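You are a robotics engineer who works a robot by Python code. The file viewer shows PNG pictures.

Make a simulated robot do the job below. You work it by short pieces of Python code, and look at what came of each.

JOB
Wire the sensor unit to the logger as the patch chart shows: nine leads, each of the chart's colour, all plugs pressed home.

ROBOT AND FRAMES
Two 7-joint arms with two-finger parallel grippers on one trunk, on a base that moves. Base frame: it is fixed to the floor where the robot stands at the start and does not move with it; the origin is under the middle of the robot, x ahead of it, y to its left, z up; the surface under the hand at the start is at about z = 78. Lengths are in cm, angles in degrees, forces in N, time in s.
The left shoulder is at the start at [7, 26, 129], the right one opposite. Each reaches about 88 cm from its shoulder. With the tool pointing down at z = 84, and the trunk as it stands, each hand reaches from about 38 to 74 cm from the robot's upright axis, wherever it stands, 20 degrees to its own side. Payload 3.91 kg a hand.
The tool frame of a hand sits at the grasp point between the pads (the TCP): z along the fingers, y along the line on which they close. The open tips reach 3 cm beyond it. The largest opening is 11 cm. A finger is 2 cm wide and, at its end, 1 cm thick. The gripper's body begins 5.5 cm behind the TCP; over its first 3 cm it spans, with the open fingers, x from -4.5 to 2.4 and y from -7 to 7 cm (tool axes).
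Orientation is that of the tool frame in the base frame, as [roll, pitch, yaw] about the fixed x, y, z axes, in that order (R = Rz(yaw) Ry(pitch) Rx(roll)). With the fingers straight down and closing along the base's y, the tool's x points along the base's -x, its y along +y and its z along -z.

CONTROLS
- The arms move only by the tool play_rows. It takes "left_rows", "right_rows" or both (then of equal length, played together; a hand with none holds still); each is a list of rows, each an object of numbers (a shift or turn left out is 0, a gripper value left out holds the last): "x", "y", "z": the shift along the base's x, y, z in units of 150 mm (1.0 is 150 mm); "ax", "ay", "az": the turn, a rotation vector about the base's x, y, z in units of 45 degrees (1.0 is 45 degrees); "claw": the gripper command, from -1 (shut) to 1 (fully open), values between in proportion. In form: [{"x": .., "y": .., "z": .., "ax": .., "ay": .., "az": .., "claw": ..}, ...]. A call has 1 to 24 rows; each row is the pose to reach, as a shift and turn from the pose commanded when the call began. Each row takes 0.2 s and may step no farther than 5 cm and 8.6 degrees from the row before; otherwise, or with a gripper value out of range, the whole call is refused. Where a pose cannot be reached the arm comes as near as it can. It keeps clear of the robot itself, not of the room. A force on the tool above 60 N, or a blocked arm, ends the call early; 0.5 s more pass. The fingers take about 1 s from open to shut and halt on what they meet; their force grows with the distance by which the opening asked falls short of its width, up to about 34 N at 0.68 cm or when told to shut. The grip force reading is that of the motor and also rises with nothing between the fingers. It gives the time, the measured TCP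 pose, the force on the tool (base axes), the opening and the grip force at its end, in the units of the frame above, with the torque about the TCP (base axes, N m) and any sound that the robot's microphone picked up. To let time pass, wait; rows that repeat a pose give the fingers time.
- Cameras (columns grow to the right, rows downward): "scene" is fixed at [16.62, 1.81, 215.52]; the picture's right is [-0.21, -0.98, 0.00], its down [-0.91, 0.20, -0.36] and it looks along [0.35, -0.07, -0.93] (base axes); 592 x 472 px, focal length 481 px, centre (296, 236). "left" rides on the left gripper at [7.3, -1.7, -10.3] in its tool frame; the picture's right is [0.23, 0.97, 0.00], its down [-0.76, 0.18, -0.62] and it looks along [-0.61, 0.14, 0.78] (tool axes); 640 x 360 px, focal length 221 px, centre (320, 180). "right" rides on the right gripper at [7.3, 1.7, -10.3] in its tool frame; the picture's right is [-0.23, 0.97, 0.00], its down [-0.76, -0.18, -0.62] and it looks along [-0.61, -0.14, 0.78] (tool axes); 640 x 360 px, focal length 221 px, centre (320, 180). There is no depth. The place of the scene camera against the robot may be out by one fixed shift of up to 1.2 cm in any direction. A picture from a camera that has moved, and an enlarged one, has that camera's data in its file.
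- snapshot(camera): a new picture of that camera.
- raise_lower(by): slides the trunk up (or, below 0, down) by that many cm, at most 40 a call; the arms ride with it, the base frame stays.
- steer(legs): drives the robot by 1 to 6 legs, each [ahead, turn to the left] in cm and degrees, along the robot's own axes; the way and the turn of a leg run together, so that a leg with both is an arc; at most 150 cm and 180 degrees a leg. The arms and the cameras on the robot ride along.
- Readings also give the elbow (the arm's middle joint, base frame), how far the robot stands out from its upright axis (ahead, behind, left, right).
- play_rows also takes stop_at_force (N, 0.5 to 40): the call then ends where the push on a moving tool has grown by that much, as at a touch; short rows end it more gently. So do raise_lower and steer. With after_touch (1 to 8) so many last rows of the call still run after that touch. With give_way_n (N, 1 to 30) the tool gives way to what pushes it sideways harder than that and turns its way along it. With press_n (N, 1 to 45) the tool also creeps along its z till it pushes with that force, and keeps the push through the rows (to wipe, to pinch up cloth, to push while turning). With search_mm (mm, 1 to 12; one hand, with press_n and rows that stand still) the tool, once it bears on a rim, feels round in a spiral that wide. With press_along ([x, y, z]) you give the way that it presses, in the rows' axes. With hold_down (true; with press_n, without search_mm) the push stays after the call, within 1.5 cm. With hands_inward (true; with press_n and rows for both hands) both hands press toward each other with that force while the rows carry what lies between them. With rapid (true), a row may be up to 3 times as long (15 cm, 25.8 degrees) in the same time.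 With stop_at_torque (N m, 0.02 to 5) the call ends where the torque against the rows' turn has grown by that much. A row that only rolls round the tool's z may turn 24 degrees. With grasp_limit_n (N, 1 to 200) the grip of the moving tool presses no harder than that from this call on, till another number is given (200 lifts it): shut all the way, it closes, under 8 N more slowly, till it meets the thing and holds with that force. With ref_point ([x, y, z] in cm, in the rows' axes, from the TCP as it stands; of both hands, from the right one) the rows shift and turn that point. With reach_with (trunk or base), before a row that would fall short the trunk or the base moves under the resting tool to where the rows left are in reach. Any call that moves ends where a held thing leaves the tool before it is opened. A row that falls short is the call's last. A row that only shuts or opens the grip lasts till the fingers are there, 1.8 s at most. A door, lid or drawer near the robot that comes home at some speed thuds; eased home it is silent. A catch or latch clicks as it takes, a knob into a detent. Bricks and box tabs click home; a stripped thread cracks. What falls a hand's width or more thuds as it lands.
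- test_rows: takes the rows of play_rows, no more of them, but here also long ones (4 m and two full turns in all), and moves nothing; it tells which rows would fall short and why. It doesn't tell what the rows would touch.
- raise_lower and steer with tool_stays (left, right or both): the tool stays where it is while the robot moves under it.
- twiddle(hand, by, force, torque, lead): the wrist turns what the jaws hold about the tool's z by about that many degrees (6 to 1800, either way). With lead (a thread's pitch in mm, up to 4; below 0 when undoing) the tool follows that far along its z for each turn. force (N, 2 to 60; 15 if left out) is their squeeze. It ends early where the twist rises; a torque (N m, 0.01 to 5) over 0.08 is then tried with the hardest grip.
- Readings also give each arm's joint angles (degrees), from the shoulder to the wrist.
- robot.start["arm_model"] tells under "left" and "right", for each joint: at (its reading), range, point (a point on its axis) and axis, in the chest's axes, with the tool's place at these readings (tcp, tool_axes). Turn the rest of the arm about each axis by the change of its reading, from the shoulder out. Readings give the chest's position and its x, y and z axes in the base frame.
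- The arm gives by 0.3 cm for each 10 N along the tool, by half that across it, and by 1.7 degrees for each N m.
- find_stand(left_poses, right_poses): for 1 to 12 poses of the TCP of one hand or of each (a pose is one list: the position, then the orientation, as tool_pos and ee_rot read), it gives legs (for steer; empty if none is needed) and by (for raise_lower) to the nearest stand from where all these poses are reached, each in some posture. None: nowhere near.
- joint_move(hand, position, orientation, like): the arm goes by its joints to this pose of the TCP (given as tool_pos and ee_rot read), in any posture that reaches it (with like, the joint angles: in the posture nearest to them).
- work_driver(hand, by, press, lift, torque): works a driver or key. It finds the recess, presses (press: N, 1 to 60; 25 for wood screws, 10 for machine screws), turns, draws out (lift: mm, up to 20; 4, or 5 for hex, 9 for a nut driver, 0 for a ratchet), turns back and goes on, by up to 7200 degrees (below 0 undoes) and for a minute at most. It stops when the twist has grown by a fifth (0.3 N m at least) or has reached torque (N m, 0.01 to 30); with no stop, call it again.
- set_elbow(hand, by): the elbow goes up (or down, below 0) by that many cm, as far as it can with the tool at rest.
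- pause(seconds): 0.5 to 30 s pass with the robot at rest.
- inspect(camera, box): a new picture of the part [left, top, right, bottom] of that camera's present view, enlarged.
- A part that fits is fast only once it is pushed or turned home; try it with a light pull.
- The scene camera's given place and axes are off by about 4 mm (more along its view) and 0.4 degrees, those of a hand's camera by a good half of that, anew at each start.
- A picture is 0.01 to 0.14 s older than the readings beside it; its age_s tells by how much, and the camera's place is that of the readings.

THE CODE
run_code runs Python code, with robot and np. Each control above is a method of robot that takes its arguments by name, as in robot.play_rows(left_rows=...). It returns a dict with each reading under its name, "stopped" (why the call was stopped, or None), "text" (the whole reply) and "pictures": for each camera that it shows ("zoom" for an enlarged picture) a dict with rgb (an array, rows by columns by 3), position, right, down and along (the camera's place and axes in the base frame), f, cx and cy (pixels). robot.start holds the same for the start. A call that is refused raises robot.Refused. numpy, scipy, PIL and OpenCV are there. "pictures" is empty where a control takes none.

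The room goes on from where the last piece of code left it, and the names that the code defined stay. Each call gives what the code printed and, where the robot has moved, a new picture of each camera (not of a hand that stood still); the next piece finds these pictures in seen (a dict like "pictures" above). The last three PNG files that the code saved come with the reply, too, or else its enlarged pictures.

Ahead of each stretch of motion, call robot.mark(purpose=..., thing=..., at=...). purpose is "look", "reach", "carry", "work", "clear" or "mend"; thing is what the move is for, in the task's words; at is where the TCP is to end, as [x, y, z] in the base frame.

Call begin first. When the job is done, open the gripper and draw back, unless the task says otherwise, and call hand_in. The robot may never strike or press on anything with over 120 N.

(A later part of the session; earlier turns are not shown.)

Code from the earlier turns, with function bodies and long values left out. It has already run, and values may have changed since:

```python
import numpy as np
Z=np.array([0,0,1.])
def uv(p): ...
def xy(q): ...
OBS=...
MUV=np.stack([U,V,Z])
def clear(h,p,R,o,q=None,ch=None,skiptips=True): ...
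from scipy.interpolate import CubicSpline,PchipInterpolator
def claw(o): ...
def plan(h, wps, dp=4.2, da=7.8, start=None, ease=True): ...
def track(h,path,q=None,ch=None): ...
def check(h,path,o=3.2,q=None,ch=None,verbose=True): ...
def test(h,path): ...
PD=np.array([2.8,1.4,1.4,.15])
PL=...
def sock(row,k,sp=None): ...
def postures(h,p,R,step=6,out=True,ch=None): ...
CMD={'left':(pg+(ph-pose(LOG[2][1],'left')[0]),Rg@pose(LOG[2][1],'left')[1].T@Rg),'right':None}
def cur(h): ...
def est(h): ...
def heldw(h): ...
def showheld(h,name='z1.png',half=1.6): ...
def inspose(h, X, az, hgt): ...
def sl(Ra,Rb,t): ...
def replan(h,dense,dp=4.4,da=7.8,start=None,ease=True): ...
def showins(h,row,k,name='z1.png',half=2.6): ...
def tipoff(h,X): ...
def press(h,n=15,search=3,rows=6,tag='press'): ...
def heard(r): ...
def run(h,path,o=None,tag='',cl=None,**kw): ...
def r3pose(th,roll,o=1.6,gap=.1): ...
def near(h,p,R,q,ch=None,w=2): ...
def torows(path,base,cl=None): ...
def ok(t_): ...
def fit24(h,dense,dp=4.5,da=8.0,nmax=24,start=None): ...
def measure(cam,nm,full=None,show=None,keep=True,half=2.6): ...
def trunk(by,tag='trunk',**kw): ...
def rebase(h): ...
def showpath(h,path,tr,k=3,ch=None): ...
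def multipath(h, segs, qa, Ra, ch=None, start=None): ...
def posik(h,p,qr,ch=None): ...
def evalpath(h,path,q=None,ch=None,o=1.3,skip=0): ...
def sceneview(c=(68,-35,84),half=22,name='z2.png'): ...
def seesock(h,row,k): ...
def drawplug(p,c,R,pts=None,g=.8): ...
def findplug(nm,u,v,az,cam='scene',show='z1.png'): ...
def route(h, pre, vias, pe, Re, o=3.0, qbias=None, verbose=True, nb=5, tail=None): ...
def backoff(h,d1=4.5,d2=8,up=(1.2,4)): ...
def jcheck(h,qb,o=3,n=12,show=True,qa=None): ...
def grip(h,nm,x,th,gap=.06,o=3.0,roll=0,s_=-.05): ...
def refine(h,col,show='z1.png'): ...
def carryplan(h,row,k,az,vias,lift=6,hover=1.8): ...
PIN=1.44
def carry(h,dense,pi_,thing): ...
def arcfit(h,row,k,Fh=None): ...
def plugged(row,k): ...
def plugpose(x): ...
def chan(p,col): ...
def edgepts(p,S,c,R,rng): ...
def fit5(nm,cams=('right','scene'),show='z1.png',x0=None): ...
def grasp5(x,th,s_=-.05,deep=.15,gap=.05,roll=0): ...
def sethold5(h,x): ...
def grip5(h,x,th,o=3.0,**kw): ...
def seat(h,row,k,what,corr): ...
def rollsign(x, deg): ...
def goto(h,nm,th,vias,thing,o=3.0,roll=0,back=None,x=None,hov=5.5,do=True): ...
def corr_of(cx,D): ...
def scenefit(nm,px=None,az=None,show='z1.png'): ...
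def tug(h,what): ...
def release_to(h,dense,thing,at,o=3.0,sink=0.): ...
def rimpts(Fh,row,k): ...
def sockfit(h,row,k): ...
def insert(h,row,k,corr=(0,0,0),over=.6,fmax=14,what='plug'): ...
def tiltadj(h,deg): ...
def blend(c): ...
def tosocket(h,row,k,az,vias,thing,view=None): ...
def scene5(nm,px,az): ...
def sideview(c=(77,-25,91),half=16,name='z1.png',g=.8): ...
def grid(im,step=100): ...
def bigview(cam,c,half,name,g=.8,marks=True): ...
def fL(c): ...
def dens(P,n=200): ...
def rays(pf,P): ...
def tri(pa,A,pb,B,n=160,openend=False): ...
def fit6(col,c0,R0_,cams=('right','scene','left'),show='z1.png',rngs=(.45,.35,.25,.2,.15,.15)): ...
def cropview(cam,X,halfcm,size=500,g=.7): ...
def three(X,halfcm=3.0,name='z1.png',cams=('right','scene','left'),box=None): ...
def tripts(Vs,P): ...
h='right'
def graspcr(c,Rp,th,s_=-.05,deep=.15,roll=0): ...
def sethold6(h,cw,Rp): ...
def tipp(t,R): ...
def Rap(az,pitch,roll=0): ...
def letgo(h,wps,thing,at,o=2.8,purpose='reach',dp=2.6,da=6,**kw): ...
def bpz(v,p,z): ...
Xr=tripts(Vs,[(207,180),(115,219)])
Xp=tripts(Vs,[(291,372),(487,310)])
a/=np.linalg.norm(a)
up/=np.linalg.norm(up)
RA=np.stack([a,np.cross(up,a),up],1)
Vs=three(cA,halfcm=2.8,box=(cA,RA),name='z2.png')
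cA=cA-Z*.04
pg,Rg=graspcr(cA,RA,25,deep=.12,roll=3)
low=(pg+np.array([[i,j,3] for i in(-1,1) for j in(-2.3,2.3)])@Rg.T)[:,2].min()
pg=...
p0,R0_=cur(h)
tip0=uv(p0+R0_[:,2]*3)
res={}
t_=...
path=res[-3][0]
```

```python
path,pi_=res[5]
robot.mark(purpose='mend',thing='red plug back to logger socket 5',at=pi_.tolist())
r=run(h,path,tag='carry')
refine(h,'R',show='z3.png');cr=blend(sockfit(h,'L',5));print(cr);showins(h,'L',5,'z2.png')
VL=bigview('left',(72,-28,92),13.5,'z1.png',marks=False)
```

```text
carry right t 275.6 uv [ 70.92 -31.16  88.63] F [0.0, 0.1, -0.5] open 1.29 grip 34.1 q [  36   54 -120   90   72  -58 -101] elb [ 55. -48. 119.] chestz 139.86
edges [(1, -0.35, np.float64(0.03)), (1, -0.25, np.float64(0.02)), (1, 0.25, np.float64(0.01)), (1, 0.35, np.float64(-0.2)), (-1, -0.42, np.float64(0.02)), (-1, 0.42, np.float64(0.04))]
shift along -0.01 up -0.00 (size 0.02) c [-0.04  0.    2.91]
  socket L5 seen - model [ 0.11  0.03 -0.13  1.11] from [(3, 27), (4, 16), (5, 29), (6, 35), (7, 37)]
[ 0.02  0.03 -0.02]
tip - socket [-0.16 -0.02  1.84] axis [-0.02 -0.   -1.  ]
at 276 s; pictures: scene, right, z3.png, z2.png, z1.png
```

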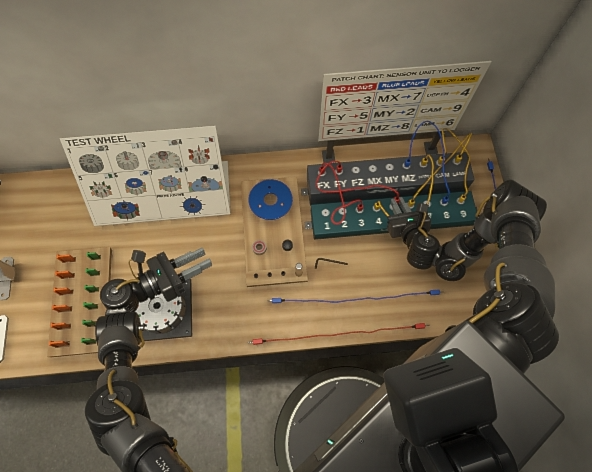

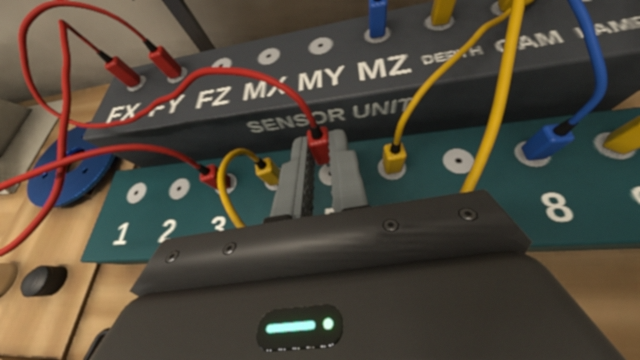

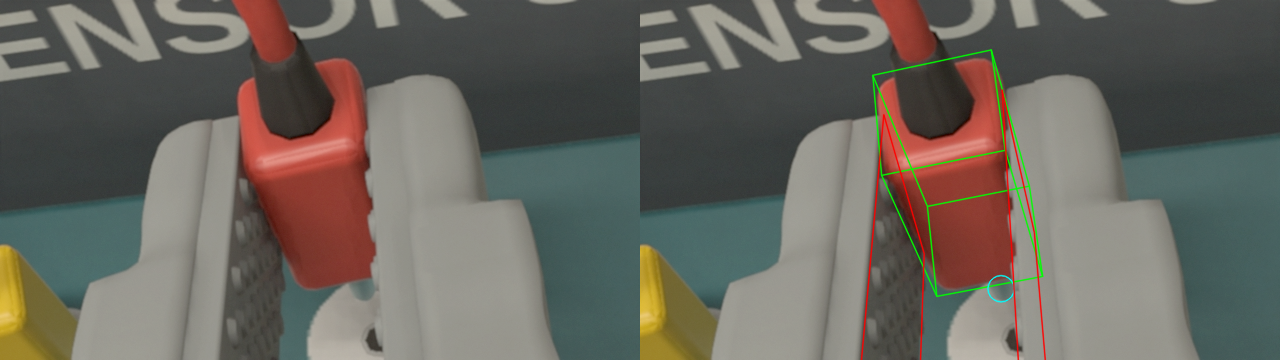

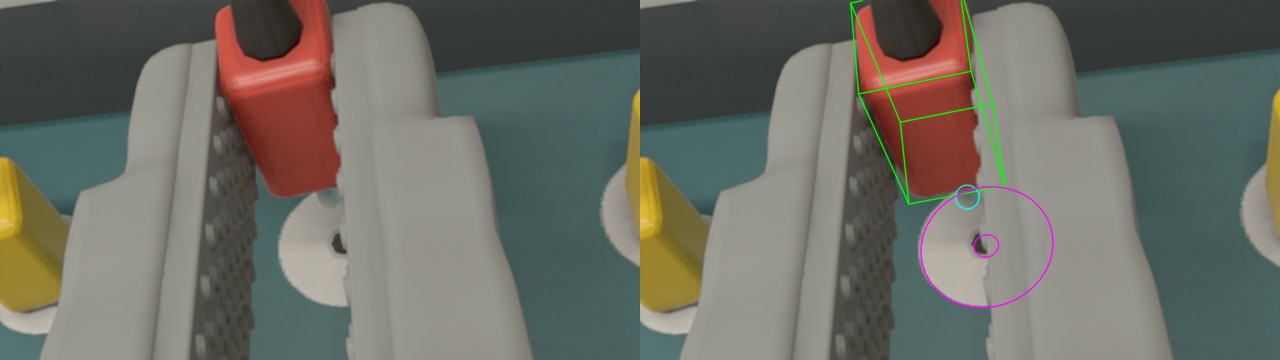

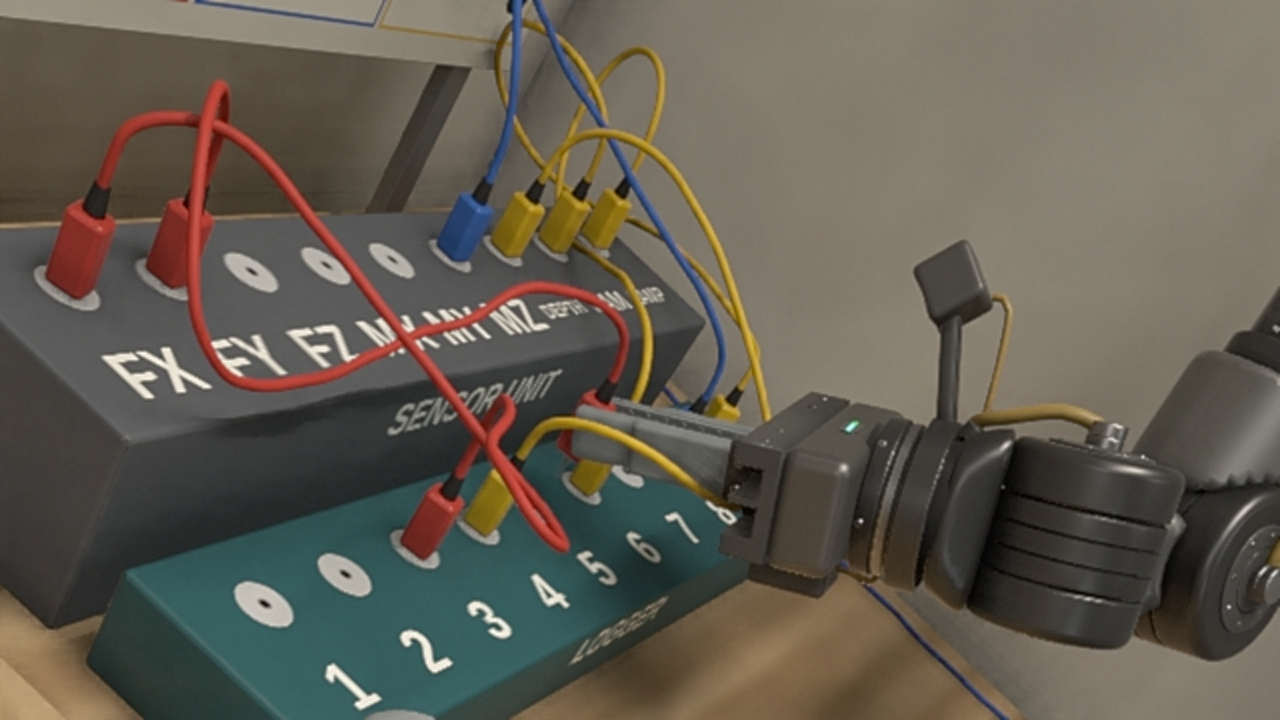

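```python
okk=seat(h,'L',5,'red plug',cr);print(okk)
VL=bigview('left',(72,-26,90),13,'z1.png',marks=False);VS=bigview('scene',(74,-27,88),19,'z2.png',marks=False)
```

```text
insert right t 278.9 uv [ 71.14 -31.07  85.3 ] F [-0.3, 0.4, 2.3] open 1.29 grip 33.4 q [  33   51 -118   82   67  -56  -94] elb [ 54. -47. 117.] chestz 139.87
  STOPPED: stopped in row 13 (right hand): the force on the tool changed by as much as was asked; the commanded pose now lies on the row's line, as far along as the tool got
   ['heard: snap']
  off target by [-0.17  0.03  0.71] 0.5
   []
tip [-0.05  0.05 -1.37] torque [0.03, -0.09, 0.02]
tug right t 279.8 uv [ 71.17 -31.07  85.32] F [-2.2, 0.6, -2.6] open 1.29 grip 34.1 q [  33   51 -118   82   67  -57  -94] elb [ 54. -46. 117.] chestz 139.84
  rose by 0.11 asked 0.32
True
at 280 s; pictures: scene, right, z1.png, z2.png
```

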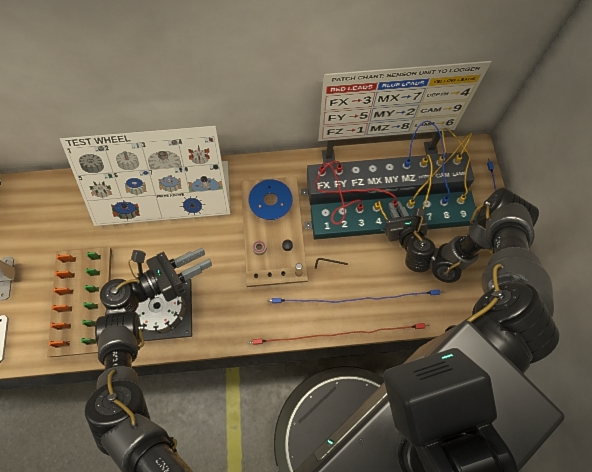

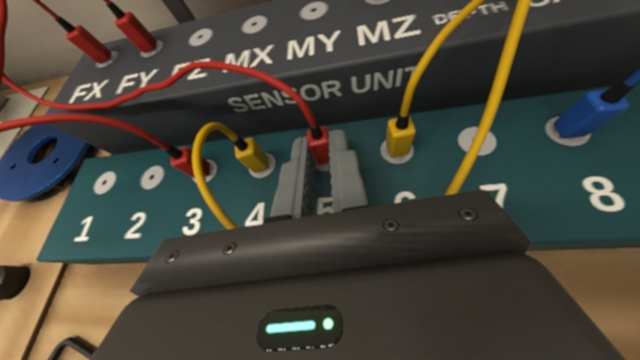

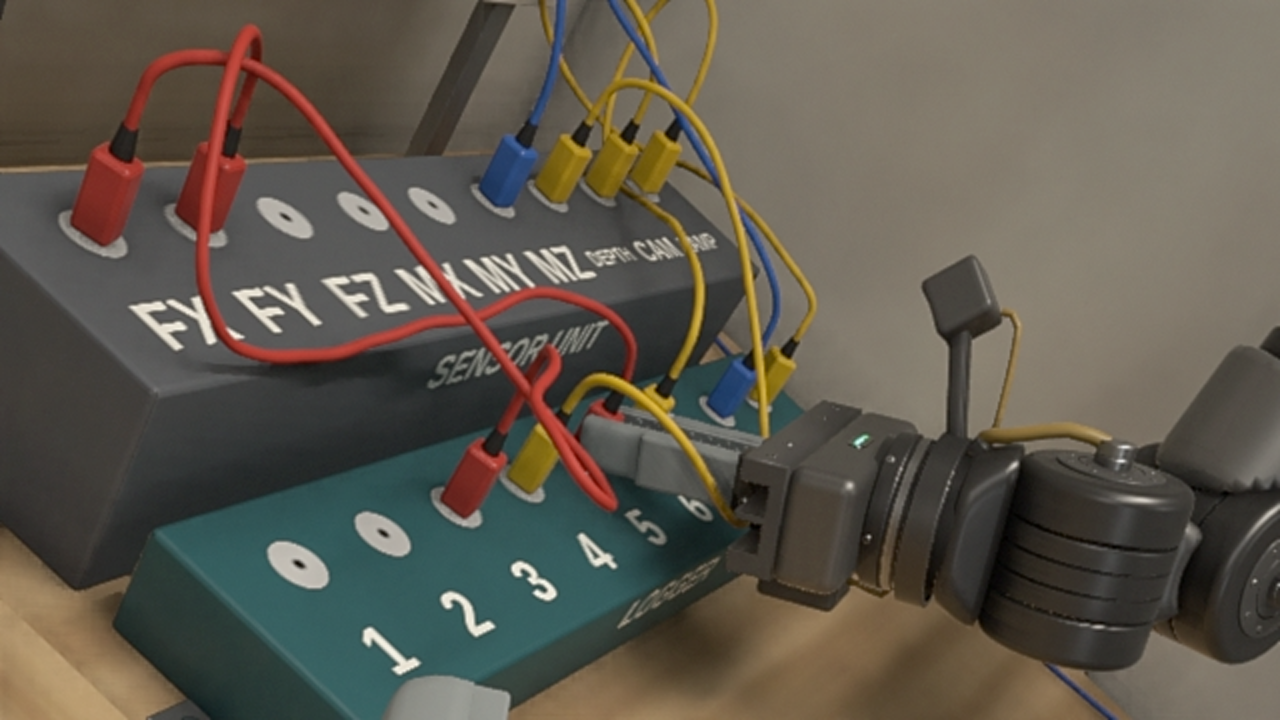

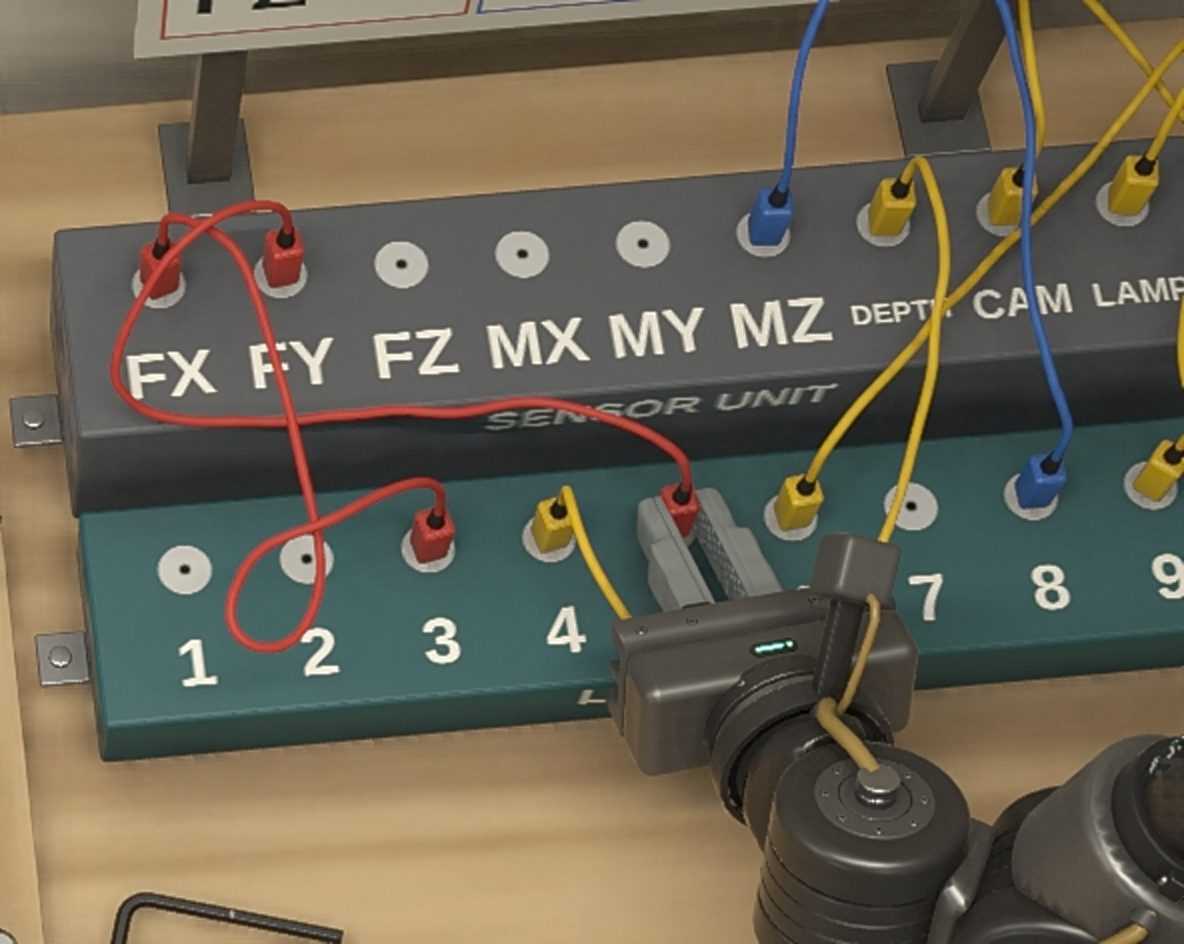

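```python
pe,Re=est(h);zb=-Re[:,2]
pg,Rg=grasp5(np.r_[PL['R1l'],0,0][:5],25)
r=letgo(h,[(pe+zb*4+Z*.5,Re)],'red lead',pg,o=2.6,dp=1.5);plugged('L',5)
VL=bigview('left',(68,-28,90),11,'z1.png',marks=False)
```

```text
rows 4 clear 1.5 logger @0 ikerr 0.00 margins [97 75 25 53  1 57 62] qend [  31   52 -120   91   83  -58 -110] elbow end [ 53. -47. 117.] min v -47.0 min z 117.0
test: every row is in reach
letgo right t 281.6 uv [ 67.85 -31.48  87.61] F [1.9, 0.2, 0.7] open 2.56 grip 0.0 q [  29   53 -115   91   80  -57 -110] elb [ 53. -48. 117.] chestz 139.82
at 282 s; pictures: scene, right, z1.png
```

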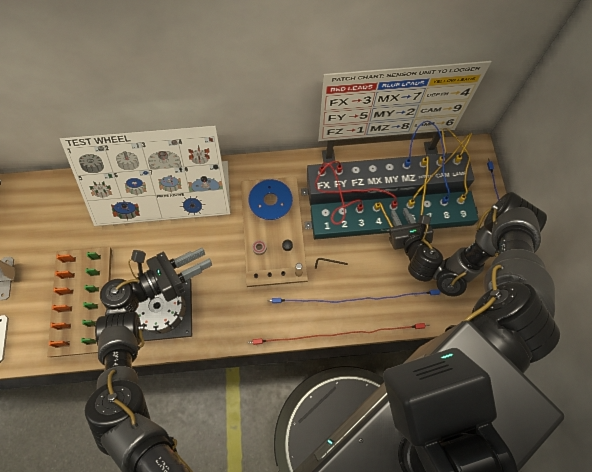

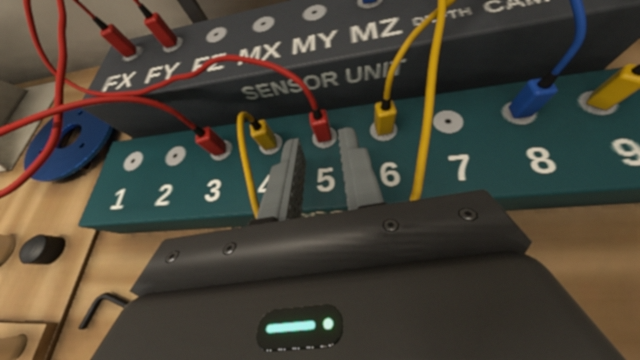

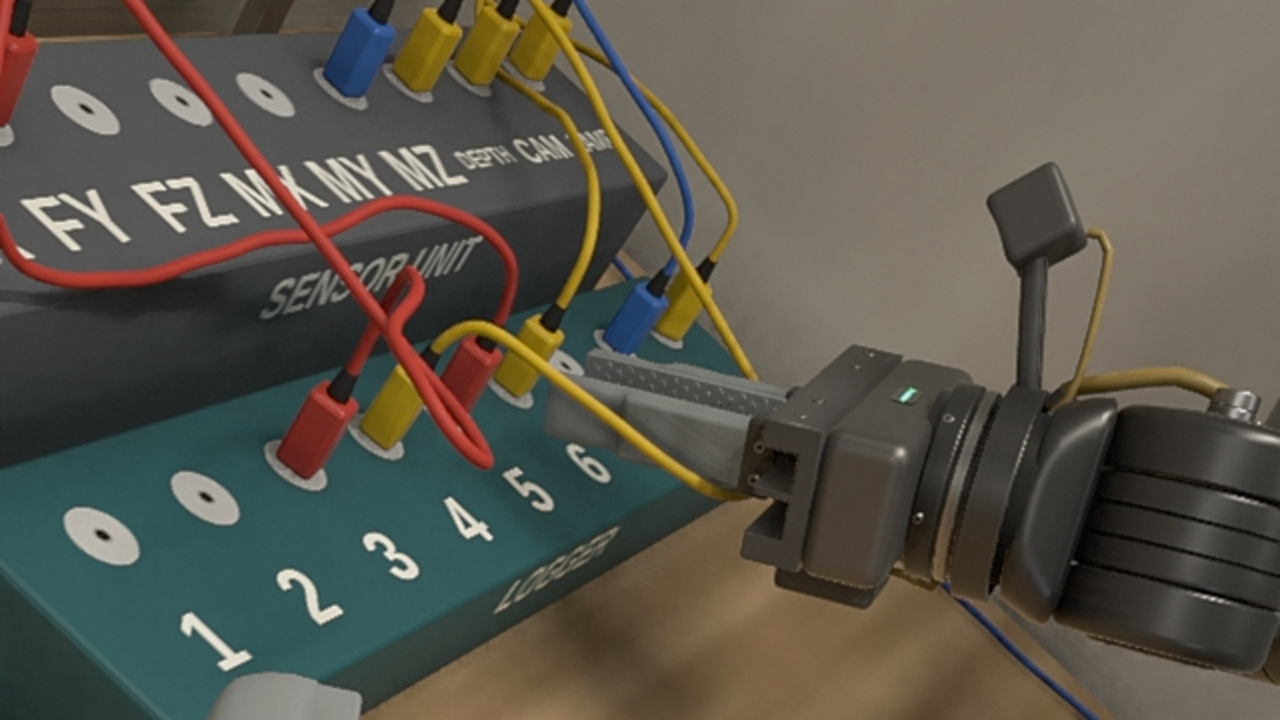

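```python
CMD[h]=est(h) if np.linalg.norm(est(h)[0]-cur(h)[0])>.3 else CMD[h]
wps=[tipp((71,-30.8,92),Rap(12,33)),tipp((70,-28.5,100.5),Rap(25,42))]
path=plan(h,wps,dp=2.4,da=5);check(h,path,2.6);t_=test(h,path);assert ok(t_)
r=run(h,path,tag='up')
VL=bigview('left',(70,-28,95),14,'z1.png',marks=False)
```

```text
rows 8 clear 2.4 pL5 @0 ikerr 0.01 margins [96 63 29 18  5 60 61] qend [  57   84 -114  126   21  -48  -94] elbow end [ 53. -59. 135.] min v -59.0 min z 118.0
test: every row is in reach
up right t 283.6 uv [ 68.07 -29.45 102.33] F [-0.3, -0.1, -0.7] open 2.58 grip 0.0 q [  51   84 -107  125   19  -49  -94] elb [ 53. -59. 135.] chestz 139.88
at 284 s; pictures: scene, right, z1.png
```

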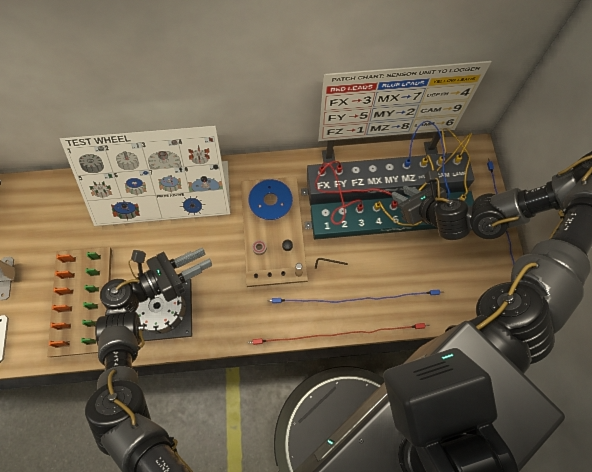

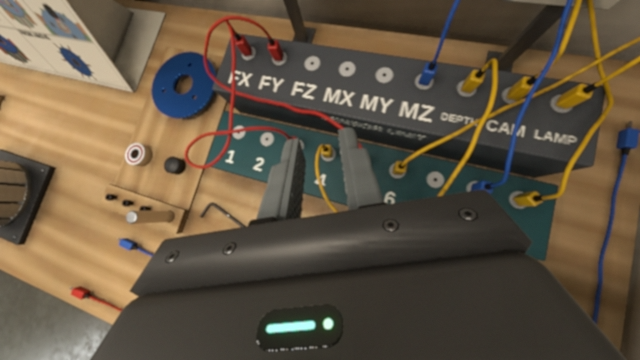

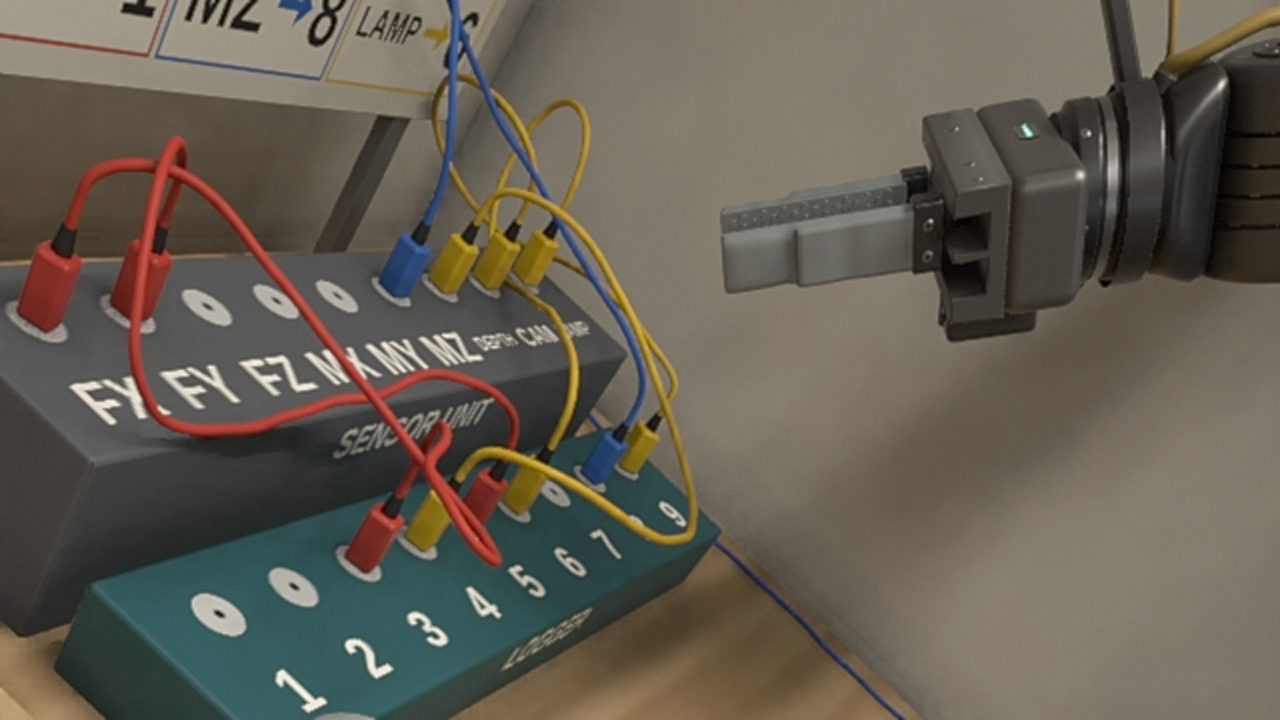

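```python
OBS['lefthand']=((44,60),(20,45),(99,125))
def reach(h,nm,th,vias,thing,o=2.8,roll=0,x=None,hov=5.5,do=True,pre=[]):
    x=np.r_[PL[nm],0,0][:5] if x is None else x;pg,Rg=grasp5(x,th,roll=roll);print('grasp clear',clear(h,pg,Rg,o))
    dense=route(h,pre,[xy(v) for v in vias],pg+Z*hov,Rg,o=o)
    path,kw=fit24(h,dense);check(h,path,o);t_=test(h,path+[(pg,Rg)]);print(kw)
    if do and ok(t_):
        robot.mark(purpose='reach',thing=thing,at=pg.tolist());return run(h,path,o=o,tag='reach',**kw)
    print('not moved')
r=reach(h,'R1l',25,[(58,-17,103),(44,3,97)],'red lead for FZ and socket 1')
if r: x=fit5('R1l')
```

```text
grasp clear (np.float64(3.177646058034938), 'table')
turn cost 38 rows 19 margin 3 err 0.0 elbow v -58 z 120 clear 7.0 wall [  60    9 -112   93  -36  -40  103]
joint cost 33 rows 20 margin 7 err 0.0 elbow v -59 z 104 clear 6.8 wall [ 17   6 -46  91 -50 -65  46]
joint cost 33 rows 20 margin 7 err 0.0 elbow v -59 z 107 clear 6.7 wall [ 26  10 -59  91 -51 -59  61]
joint cost 33 rows 20 margin 8 err 0.0 elbow v -59 z 109 clear 6.7 wall [ 33  12 -70  91 -50 -54  71]
joint cost 33 rows 20 margin 8 err 0.0 elbow v -59 z 110 clear 6.7 wall [ 36  13 -75  92 -49 -53  75]
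joint cost 32 rows 20 margin 8 err 0.0 elbow v -59 z 113 clear 6.6 wall [ 45  13 -88  92 -45 -48  85]
rows 20 clear 6.6 wall @0 ikerr 0.00 margins [111  36  39   8  39  56  82] qend [ 45  13 -88  92 -45 -48  85] elbow end [ 52. -20. 113.] min v -59.0 min z 113.0
test: every row is in reach
{}
reach right t 288.0 uv [37.91 11.75 86.72] F [-0.1, -0.6, -0.3] open 2.79 grip 0.1 q [ 44  13 -87  92 -45 -48  84] elb [ 52. -21. 113.] chestz 139.88
R1l u v az pitch roll [37.73 13.08 90.24 -1.92 -1.11] z 0.71 scene off [ 0.08 -0.05] res [np.float64(0.012), np.float64(0.011)] [45, 25]
at 288 s; pictures: scene, right, z1.png
```

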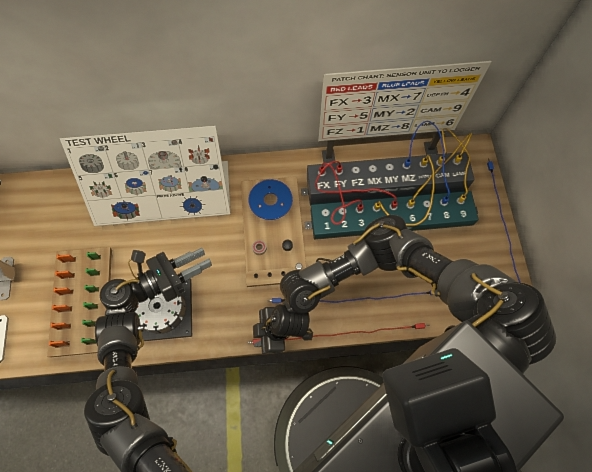

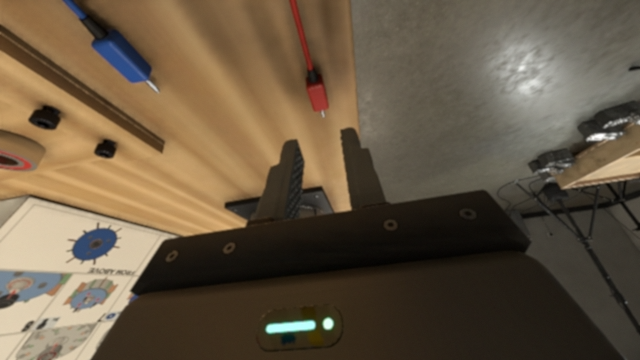

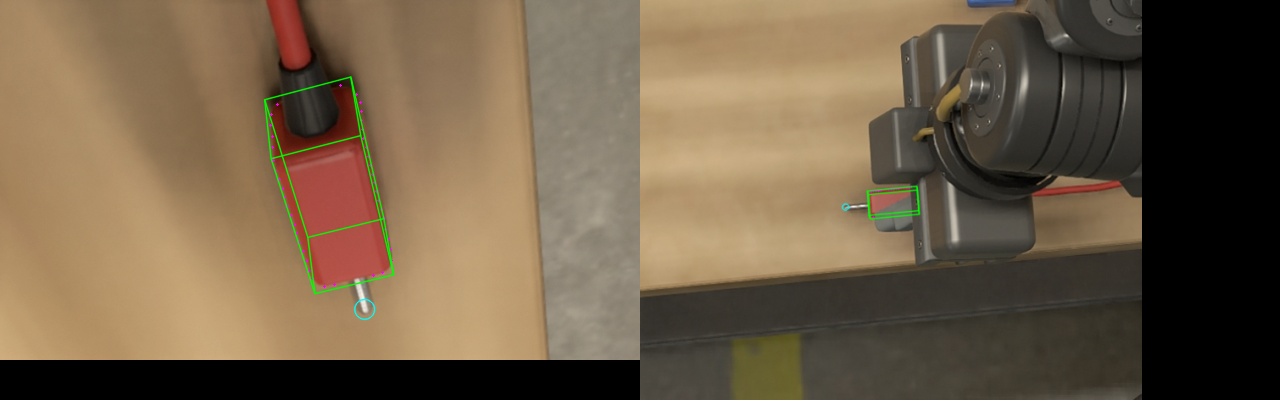

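```python
x[3]=x[4]=0;x[1]=13.05
r=grip5(h,x,25,o=2.8);refine(h,'R',show='z3.png')
VL=bigview('left',(76,-20,89),11.5,'z1.png',marks=False);VS=bigview('scene',(76,-24,86),17,'z2.png',marks=False)
```

```text
rows 4 clear 3.2 table @3 ikerr 0.01 margins [108  35  55  54  41  68  90] qend [ 42  12 -92  82 -33 -43  74] elbow end [ 50. -21. 112.] min v -21.0 min z 112.0
test: every row is in reach
grip right t 289.9 uv [37.85 11.73 81.14] F [0.5, -0.4, 0.7] open 1.3 grip 34.2 q [ 41  12 -92  82 -32 -43  72] elb [ 50. -21. 111.] chestz 139.88
held c [-0.08  0.    2.75] tilt 25.6
edges [(1, -0.35, np.float64(0.08)), (1, -0.25, np.float64(0.08)), (1, 0.25, np.float64(0.09)), (1, 0.35, np.float64(0.09)), (-1, -0.42, np.float64(0.15)), (-1, 0.42, np.float64(-0.02))]
shift along 0.00 up 0.04 (size 0.04) c [-0.11  0.    2.71]
at 290 s; pictures: scene, right, z3.png, z1.png, z2.png
```

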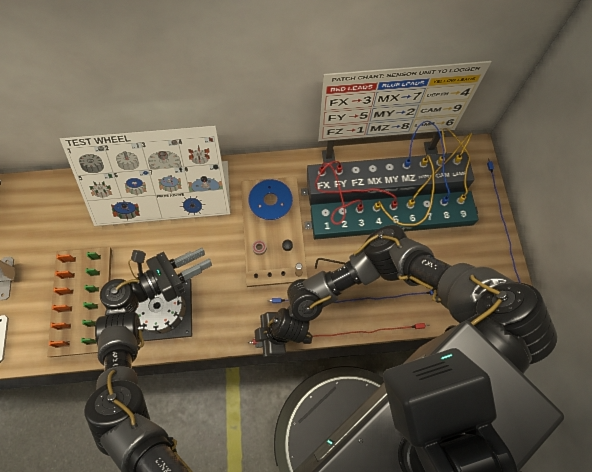

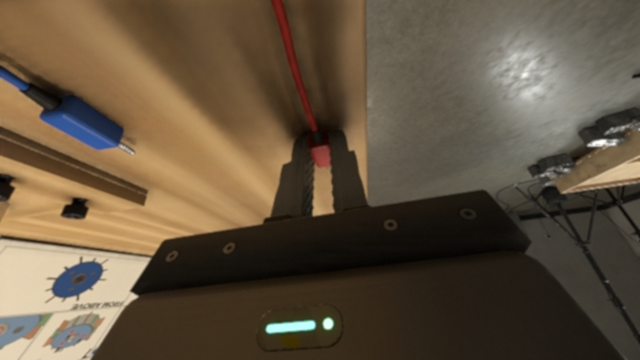

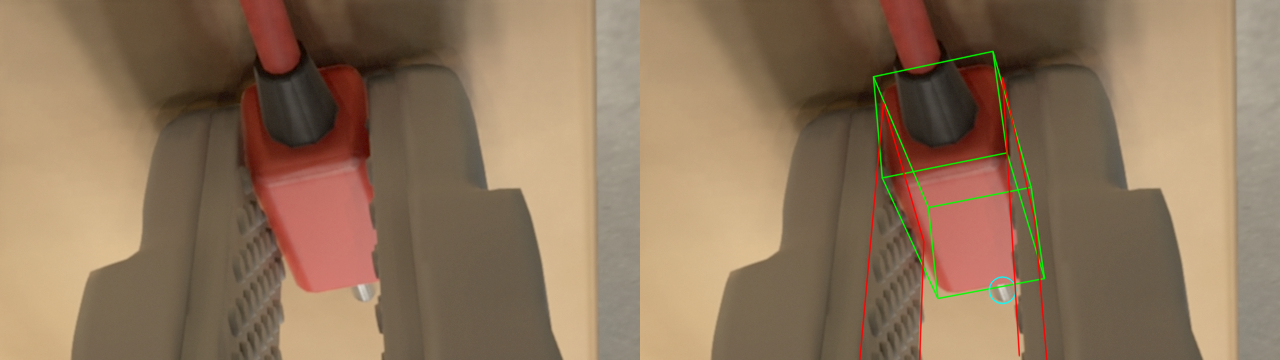

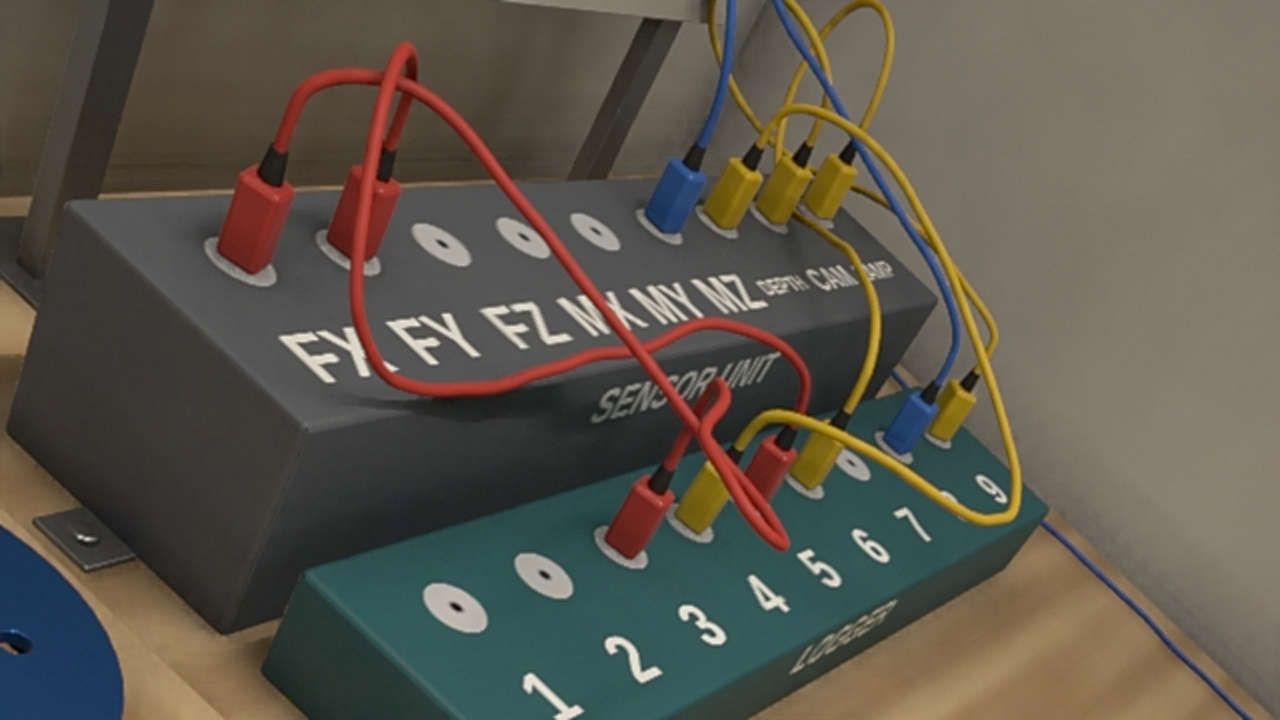

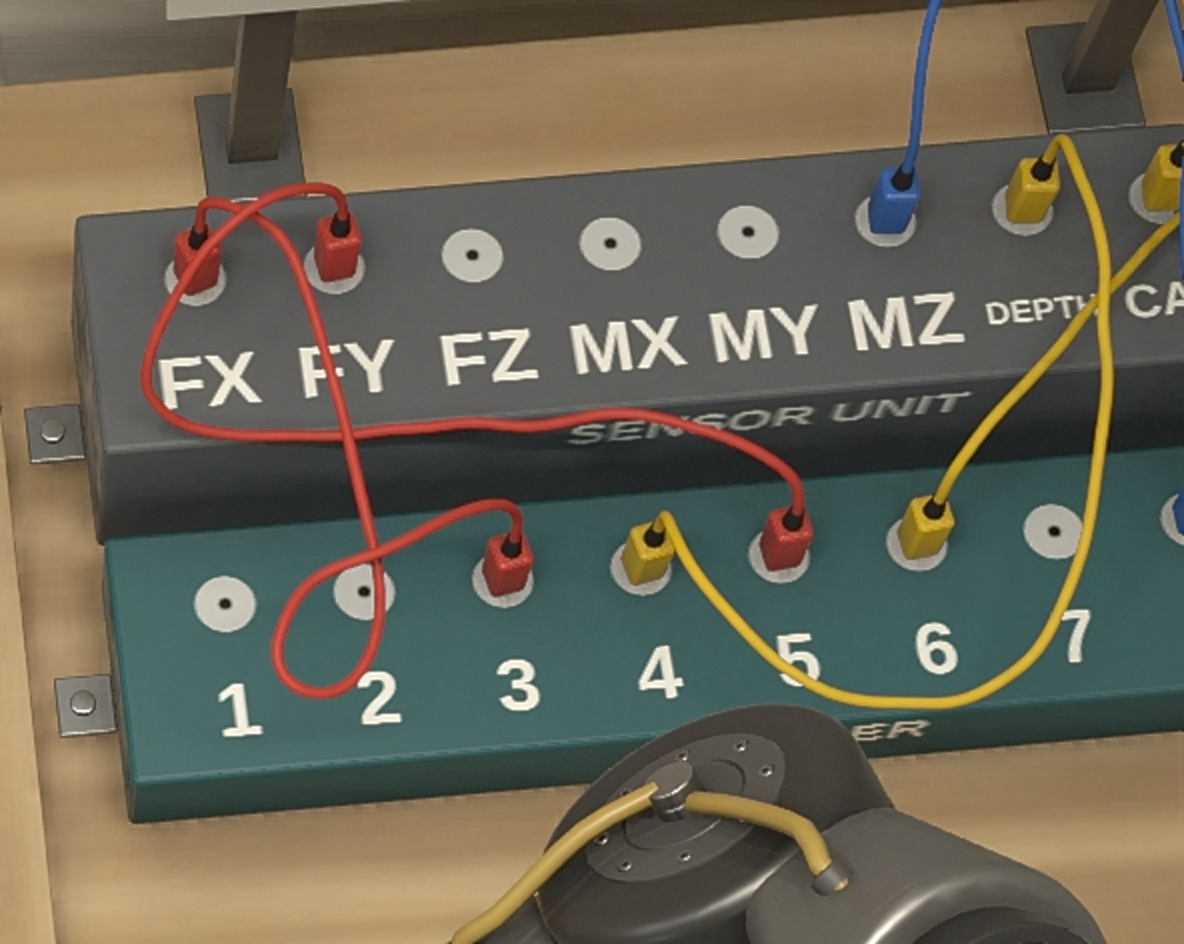

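```python
cFX=tri(VL,[(277,150),(292,105),(335,77),(400,85),(460,125),(530,215),(600,305),(660,380),(705,445),(745,505),(780,545),(778,528),(745,485),(708,440),(712,415),(724,395),(718,384),(700,408),(668,467)],VS,[(198,230),(205,205),(240,208),(280,238),(312,310),(340,410),(365,510),(379,590),(372,655),(345,688),(315,692),(282,670),(282,625),(315,580),(380,552),(440,520),(495,504),(515,515),(513,540)])
cY=tri(VL,[(757,148),(775,120),(805,108),(860,135),(915,200),(960,290),(995,380),(1015,470),(1005,515),(970,515),(920,485),(850,440),(790,416),(758,422),(738,447)],VS,[(1048,158),(1062,138),(1085,180),(1103,270),(1106,380),(1095,500),(1072,595),(1030,665),(960,702),(870,700),(790,668),(720,605),(665,517),(655,527)])
cRa=tri(VL,[(390,150),(405,100),(410,55),(400,50),(380,110),(365,200),(357,290),(375,360),(430,390),(510,382),(590,355),(650,345),(710,324),(770,342),(803,380),(793,425)],VS,[(341,215),(335,193),(305,188),(250,210),(195,265),(152,345),(152,400),(205,432),(320,435),(450,426),(540,425),(620,413),(710,430),(780,468),(796,510)])
OBS.pop('pL1',None)
for az in(5,15):
    dense,pi_,Ri=carryplan(h,'L',1,az,[(41,0,89),(53,-15,96),(67,-11.5,95.5)])
```

```text
len 45.4 err 0.05 max 0.39
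[[85.3, -10.1, 90.5], [85.1, -10.2, 92.3], [84.2, -11.0, 93.4], [83.0, -12.3, 93.8], [81.2, -13.1, 93.6], [79.3, -13.5, 93.0], [77.4, -13.9, 92.4], [75.5, -14.2, 92.0], [73.6, -14.4, 91.6], [71.7, -14.7, 91.0], [69.7, -14.7, 90.5], [67.9, -14.2, 90.3], [66.6, -13.1, 90.8], [66.2, -11.4, 91.7], [67.5, -10.7, 92.6], [69.3, -11.5, 92.3], [70.4, -12.9, 91.9], [71.1, -14.6, 91.5], [71.7, -16.2, 91.7], [72.6, -17.8, 91.2], [73.3, -19.0, 90.2], [73.5, -20.1, 88.8], [73.2, -20.4, 87.0], [73.7, -20.4, 86.5]]
len 44.1 err 0.06 max 0.35
[[85.3, -41.5, 90.5], [84.8, -41.2, 92.2], [83.3, -41.2, 93.4], [81.4, -41.3, 93.7], [79.4, -41.2, 93.6], [77.4, -41.1, 93.3], [75.5, -40.9, 92.7], [73.7, -40.6, 92.0], [71.8, -40.2, 91.3], [70.0, -39.7, 90.6], [68.3, -39.1, 89.8], [66.8, -38.2, 89.0], [65.7, -36.9, 88.4], [65.3, -35.2, 88.2], [65.0, -33.4, 88.9], [64.9, -31.5, 89.3], [65.7, -30.0, 89.1], [66.5, -28.4, 89.4], [67.8, -27.0, 89.8], [69.6, -26.5, 89.6], [71.5, -26.2, 89.2], [73.1, -25.8, 88.3], [73.6, -25.7, 86.6], [73.6, -25.6, 86.6]]
len 44.8 err 0.03 max 0.28
[[85.2, -15.3, 90.5], [85.1, -15.0, 92.2], [84.5, -14.0, 93.6], [84.2, -12.3, 94.2], [83.3, -10.9, 93.8], [82.1, -9.6, 93.3], [81.0, -8.4, 92.5], [80.2, -7.9, 91.2], [79.3, -7.7, 89.7], [78.5, -8.6, 88.3], [78.1, -10.5, 87.7], [78.0, -12.3, 87.3], [78.1, -14.1, 87.1], [77.8, -16.0, 87.7], [77.4, -17.8, 88.4], [77.0, -19.6, 88.9], [76.6, -21.4, 89.3], [76.6, -23.1, 89.6], [76.5, -24.8, 89.8], [76.0, -26.5, 89.8], [75.4, -28.2, 89.4], [74.6, -29.7, 88.8], [73.8, -30.6, 87.3], [73.8, -30.8, 86.5]]
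seat clear (np.float64(0.3459911756195311), 'logger') [ 71.34 -10.41  88.43]
turn cost 96 rows 18 margin 1 err 13.0 elbow v -22 z 112 clear 3.6 logger [  68   12 -146   78  -64  -72   41]
joint cost 28 rows 19 margin 12 err 0.0 elbow v -39 z 112 clear 3.6 logger [  66   23 -134   82  -44  -81   10]
joint cost 28 rows 19 margin 12 err 0.0 elbow v -41 z 112 clear 3.6 logger [  65   24 -133   83  -41  -81    6]
joint cost 28 rows 19 margin 12 err 0.0 elbow v -42 z 112 clear 3.6 logger [  65   25 -133   84  -36  -82    1]
joint cost 28 rows 19 margin 12 err 0.0 elbow v -43 z 112 clear 3.6 logger [  65   26 -132   84  -29  -82   -6]
joint cost 29 rows 20 margin 12 err 0.0 elbow v -45 z 112 clear 3.6 logger [  64   28 -132   85  -18  -83  -16]
seat clear (np.float64(0.3459911756195311), 'logger') [ 71.41 -10.82  88.43]
turn cost 97 rows 19 margin 1 err 3.2 elbow v -29 z 112 clear 3.6 logger [  62   31 -146   85   42  -75  -66]
joint cost 27 rows 21 margin 13 err 0.0 elbow v -49 z 112 clear 3.6 logger [  45   37 -118   82   59  -63 -102]
joint cost 26 rows 21 margin 13 err 0.0 elbow v -50 z 112 clear 3.6 logger [  42   37 -113   82   59  -61 -105]
joint cost 26 rows 21 margin 14 err 0.0 elbow v -50 z 112 clear 3.6 logger [  40   37 -109   82   59  -60 -108]
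joint cost 25 rows 22 margin 15 err 0.0 elbow v -51 z 112 clear 3.6 logger [  37   37 -103   82   59  -57 -112]
joint cost 24 rows 23 margin 16 err 0.0 elbow v -52 z 112 clear 3.6 logger [  34   37  -99   82   59  -56 -115]
at 290 s; pictures: none, as the robot has not moved
```

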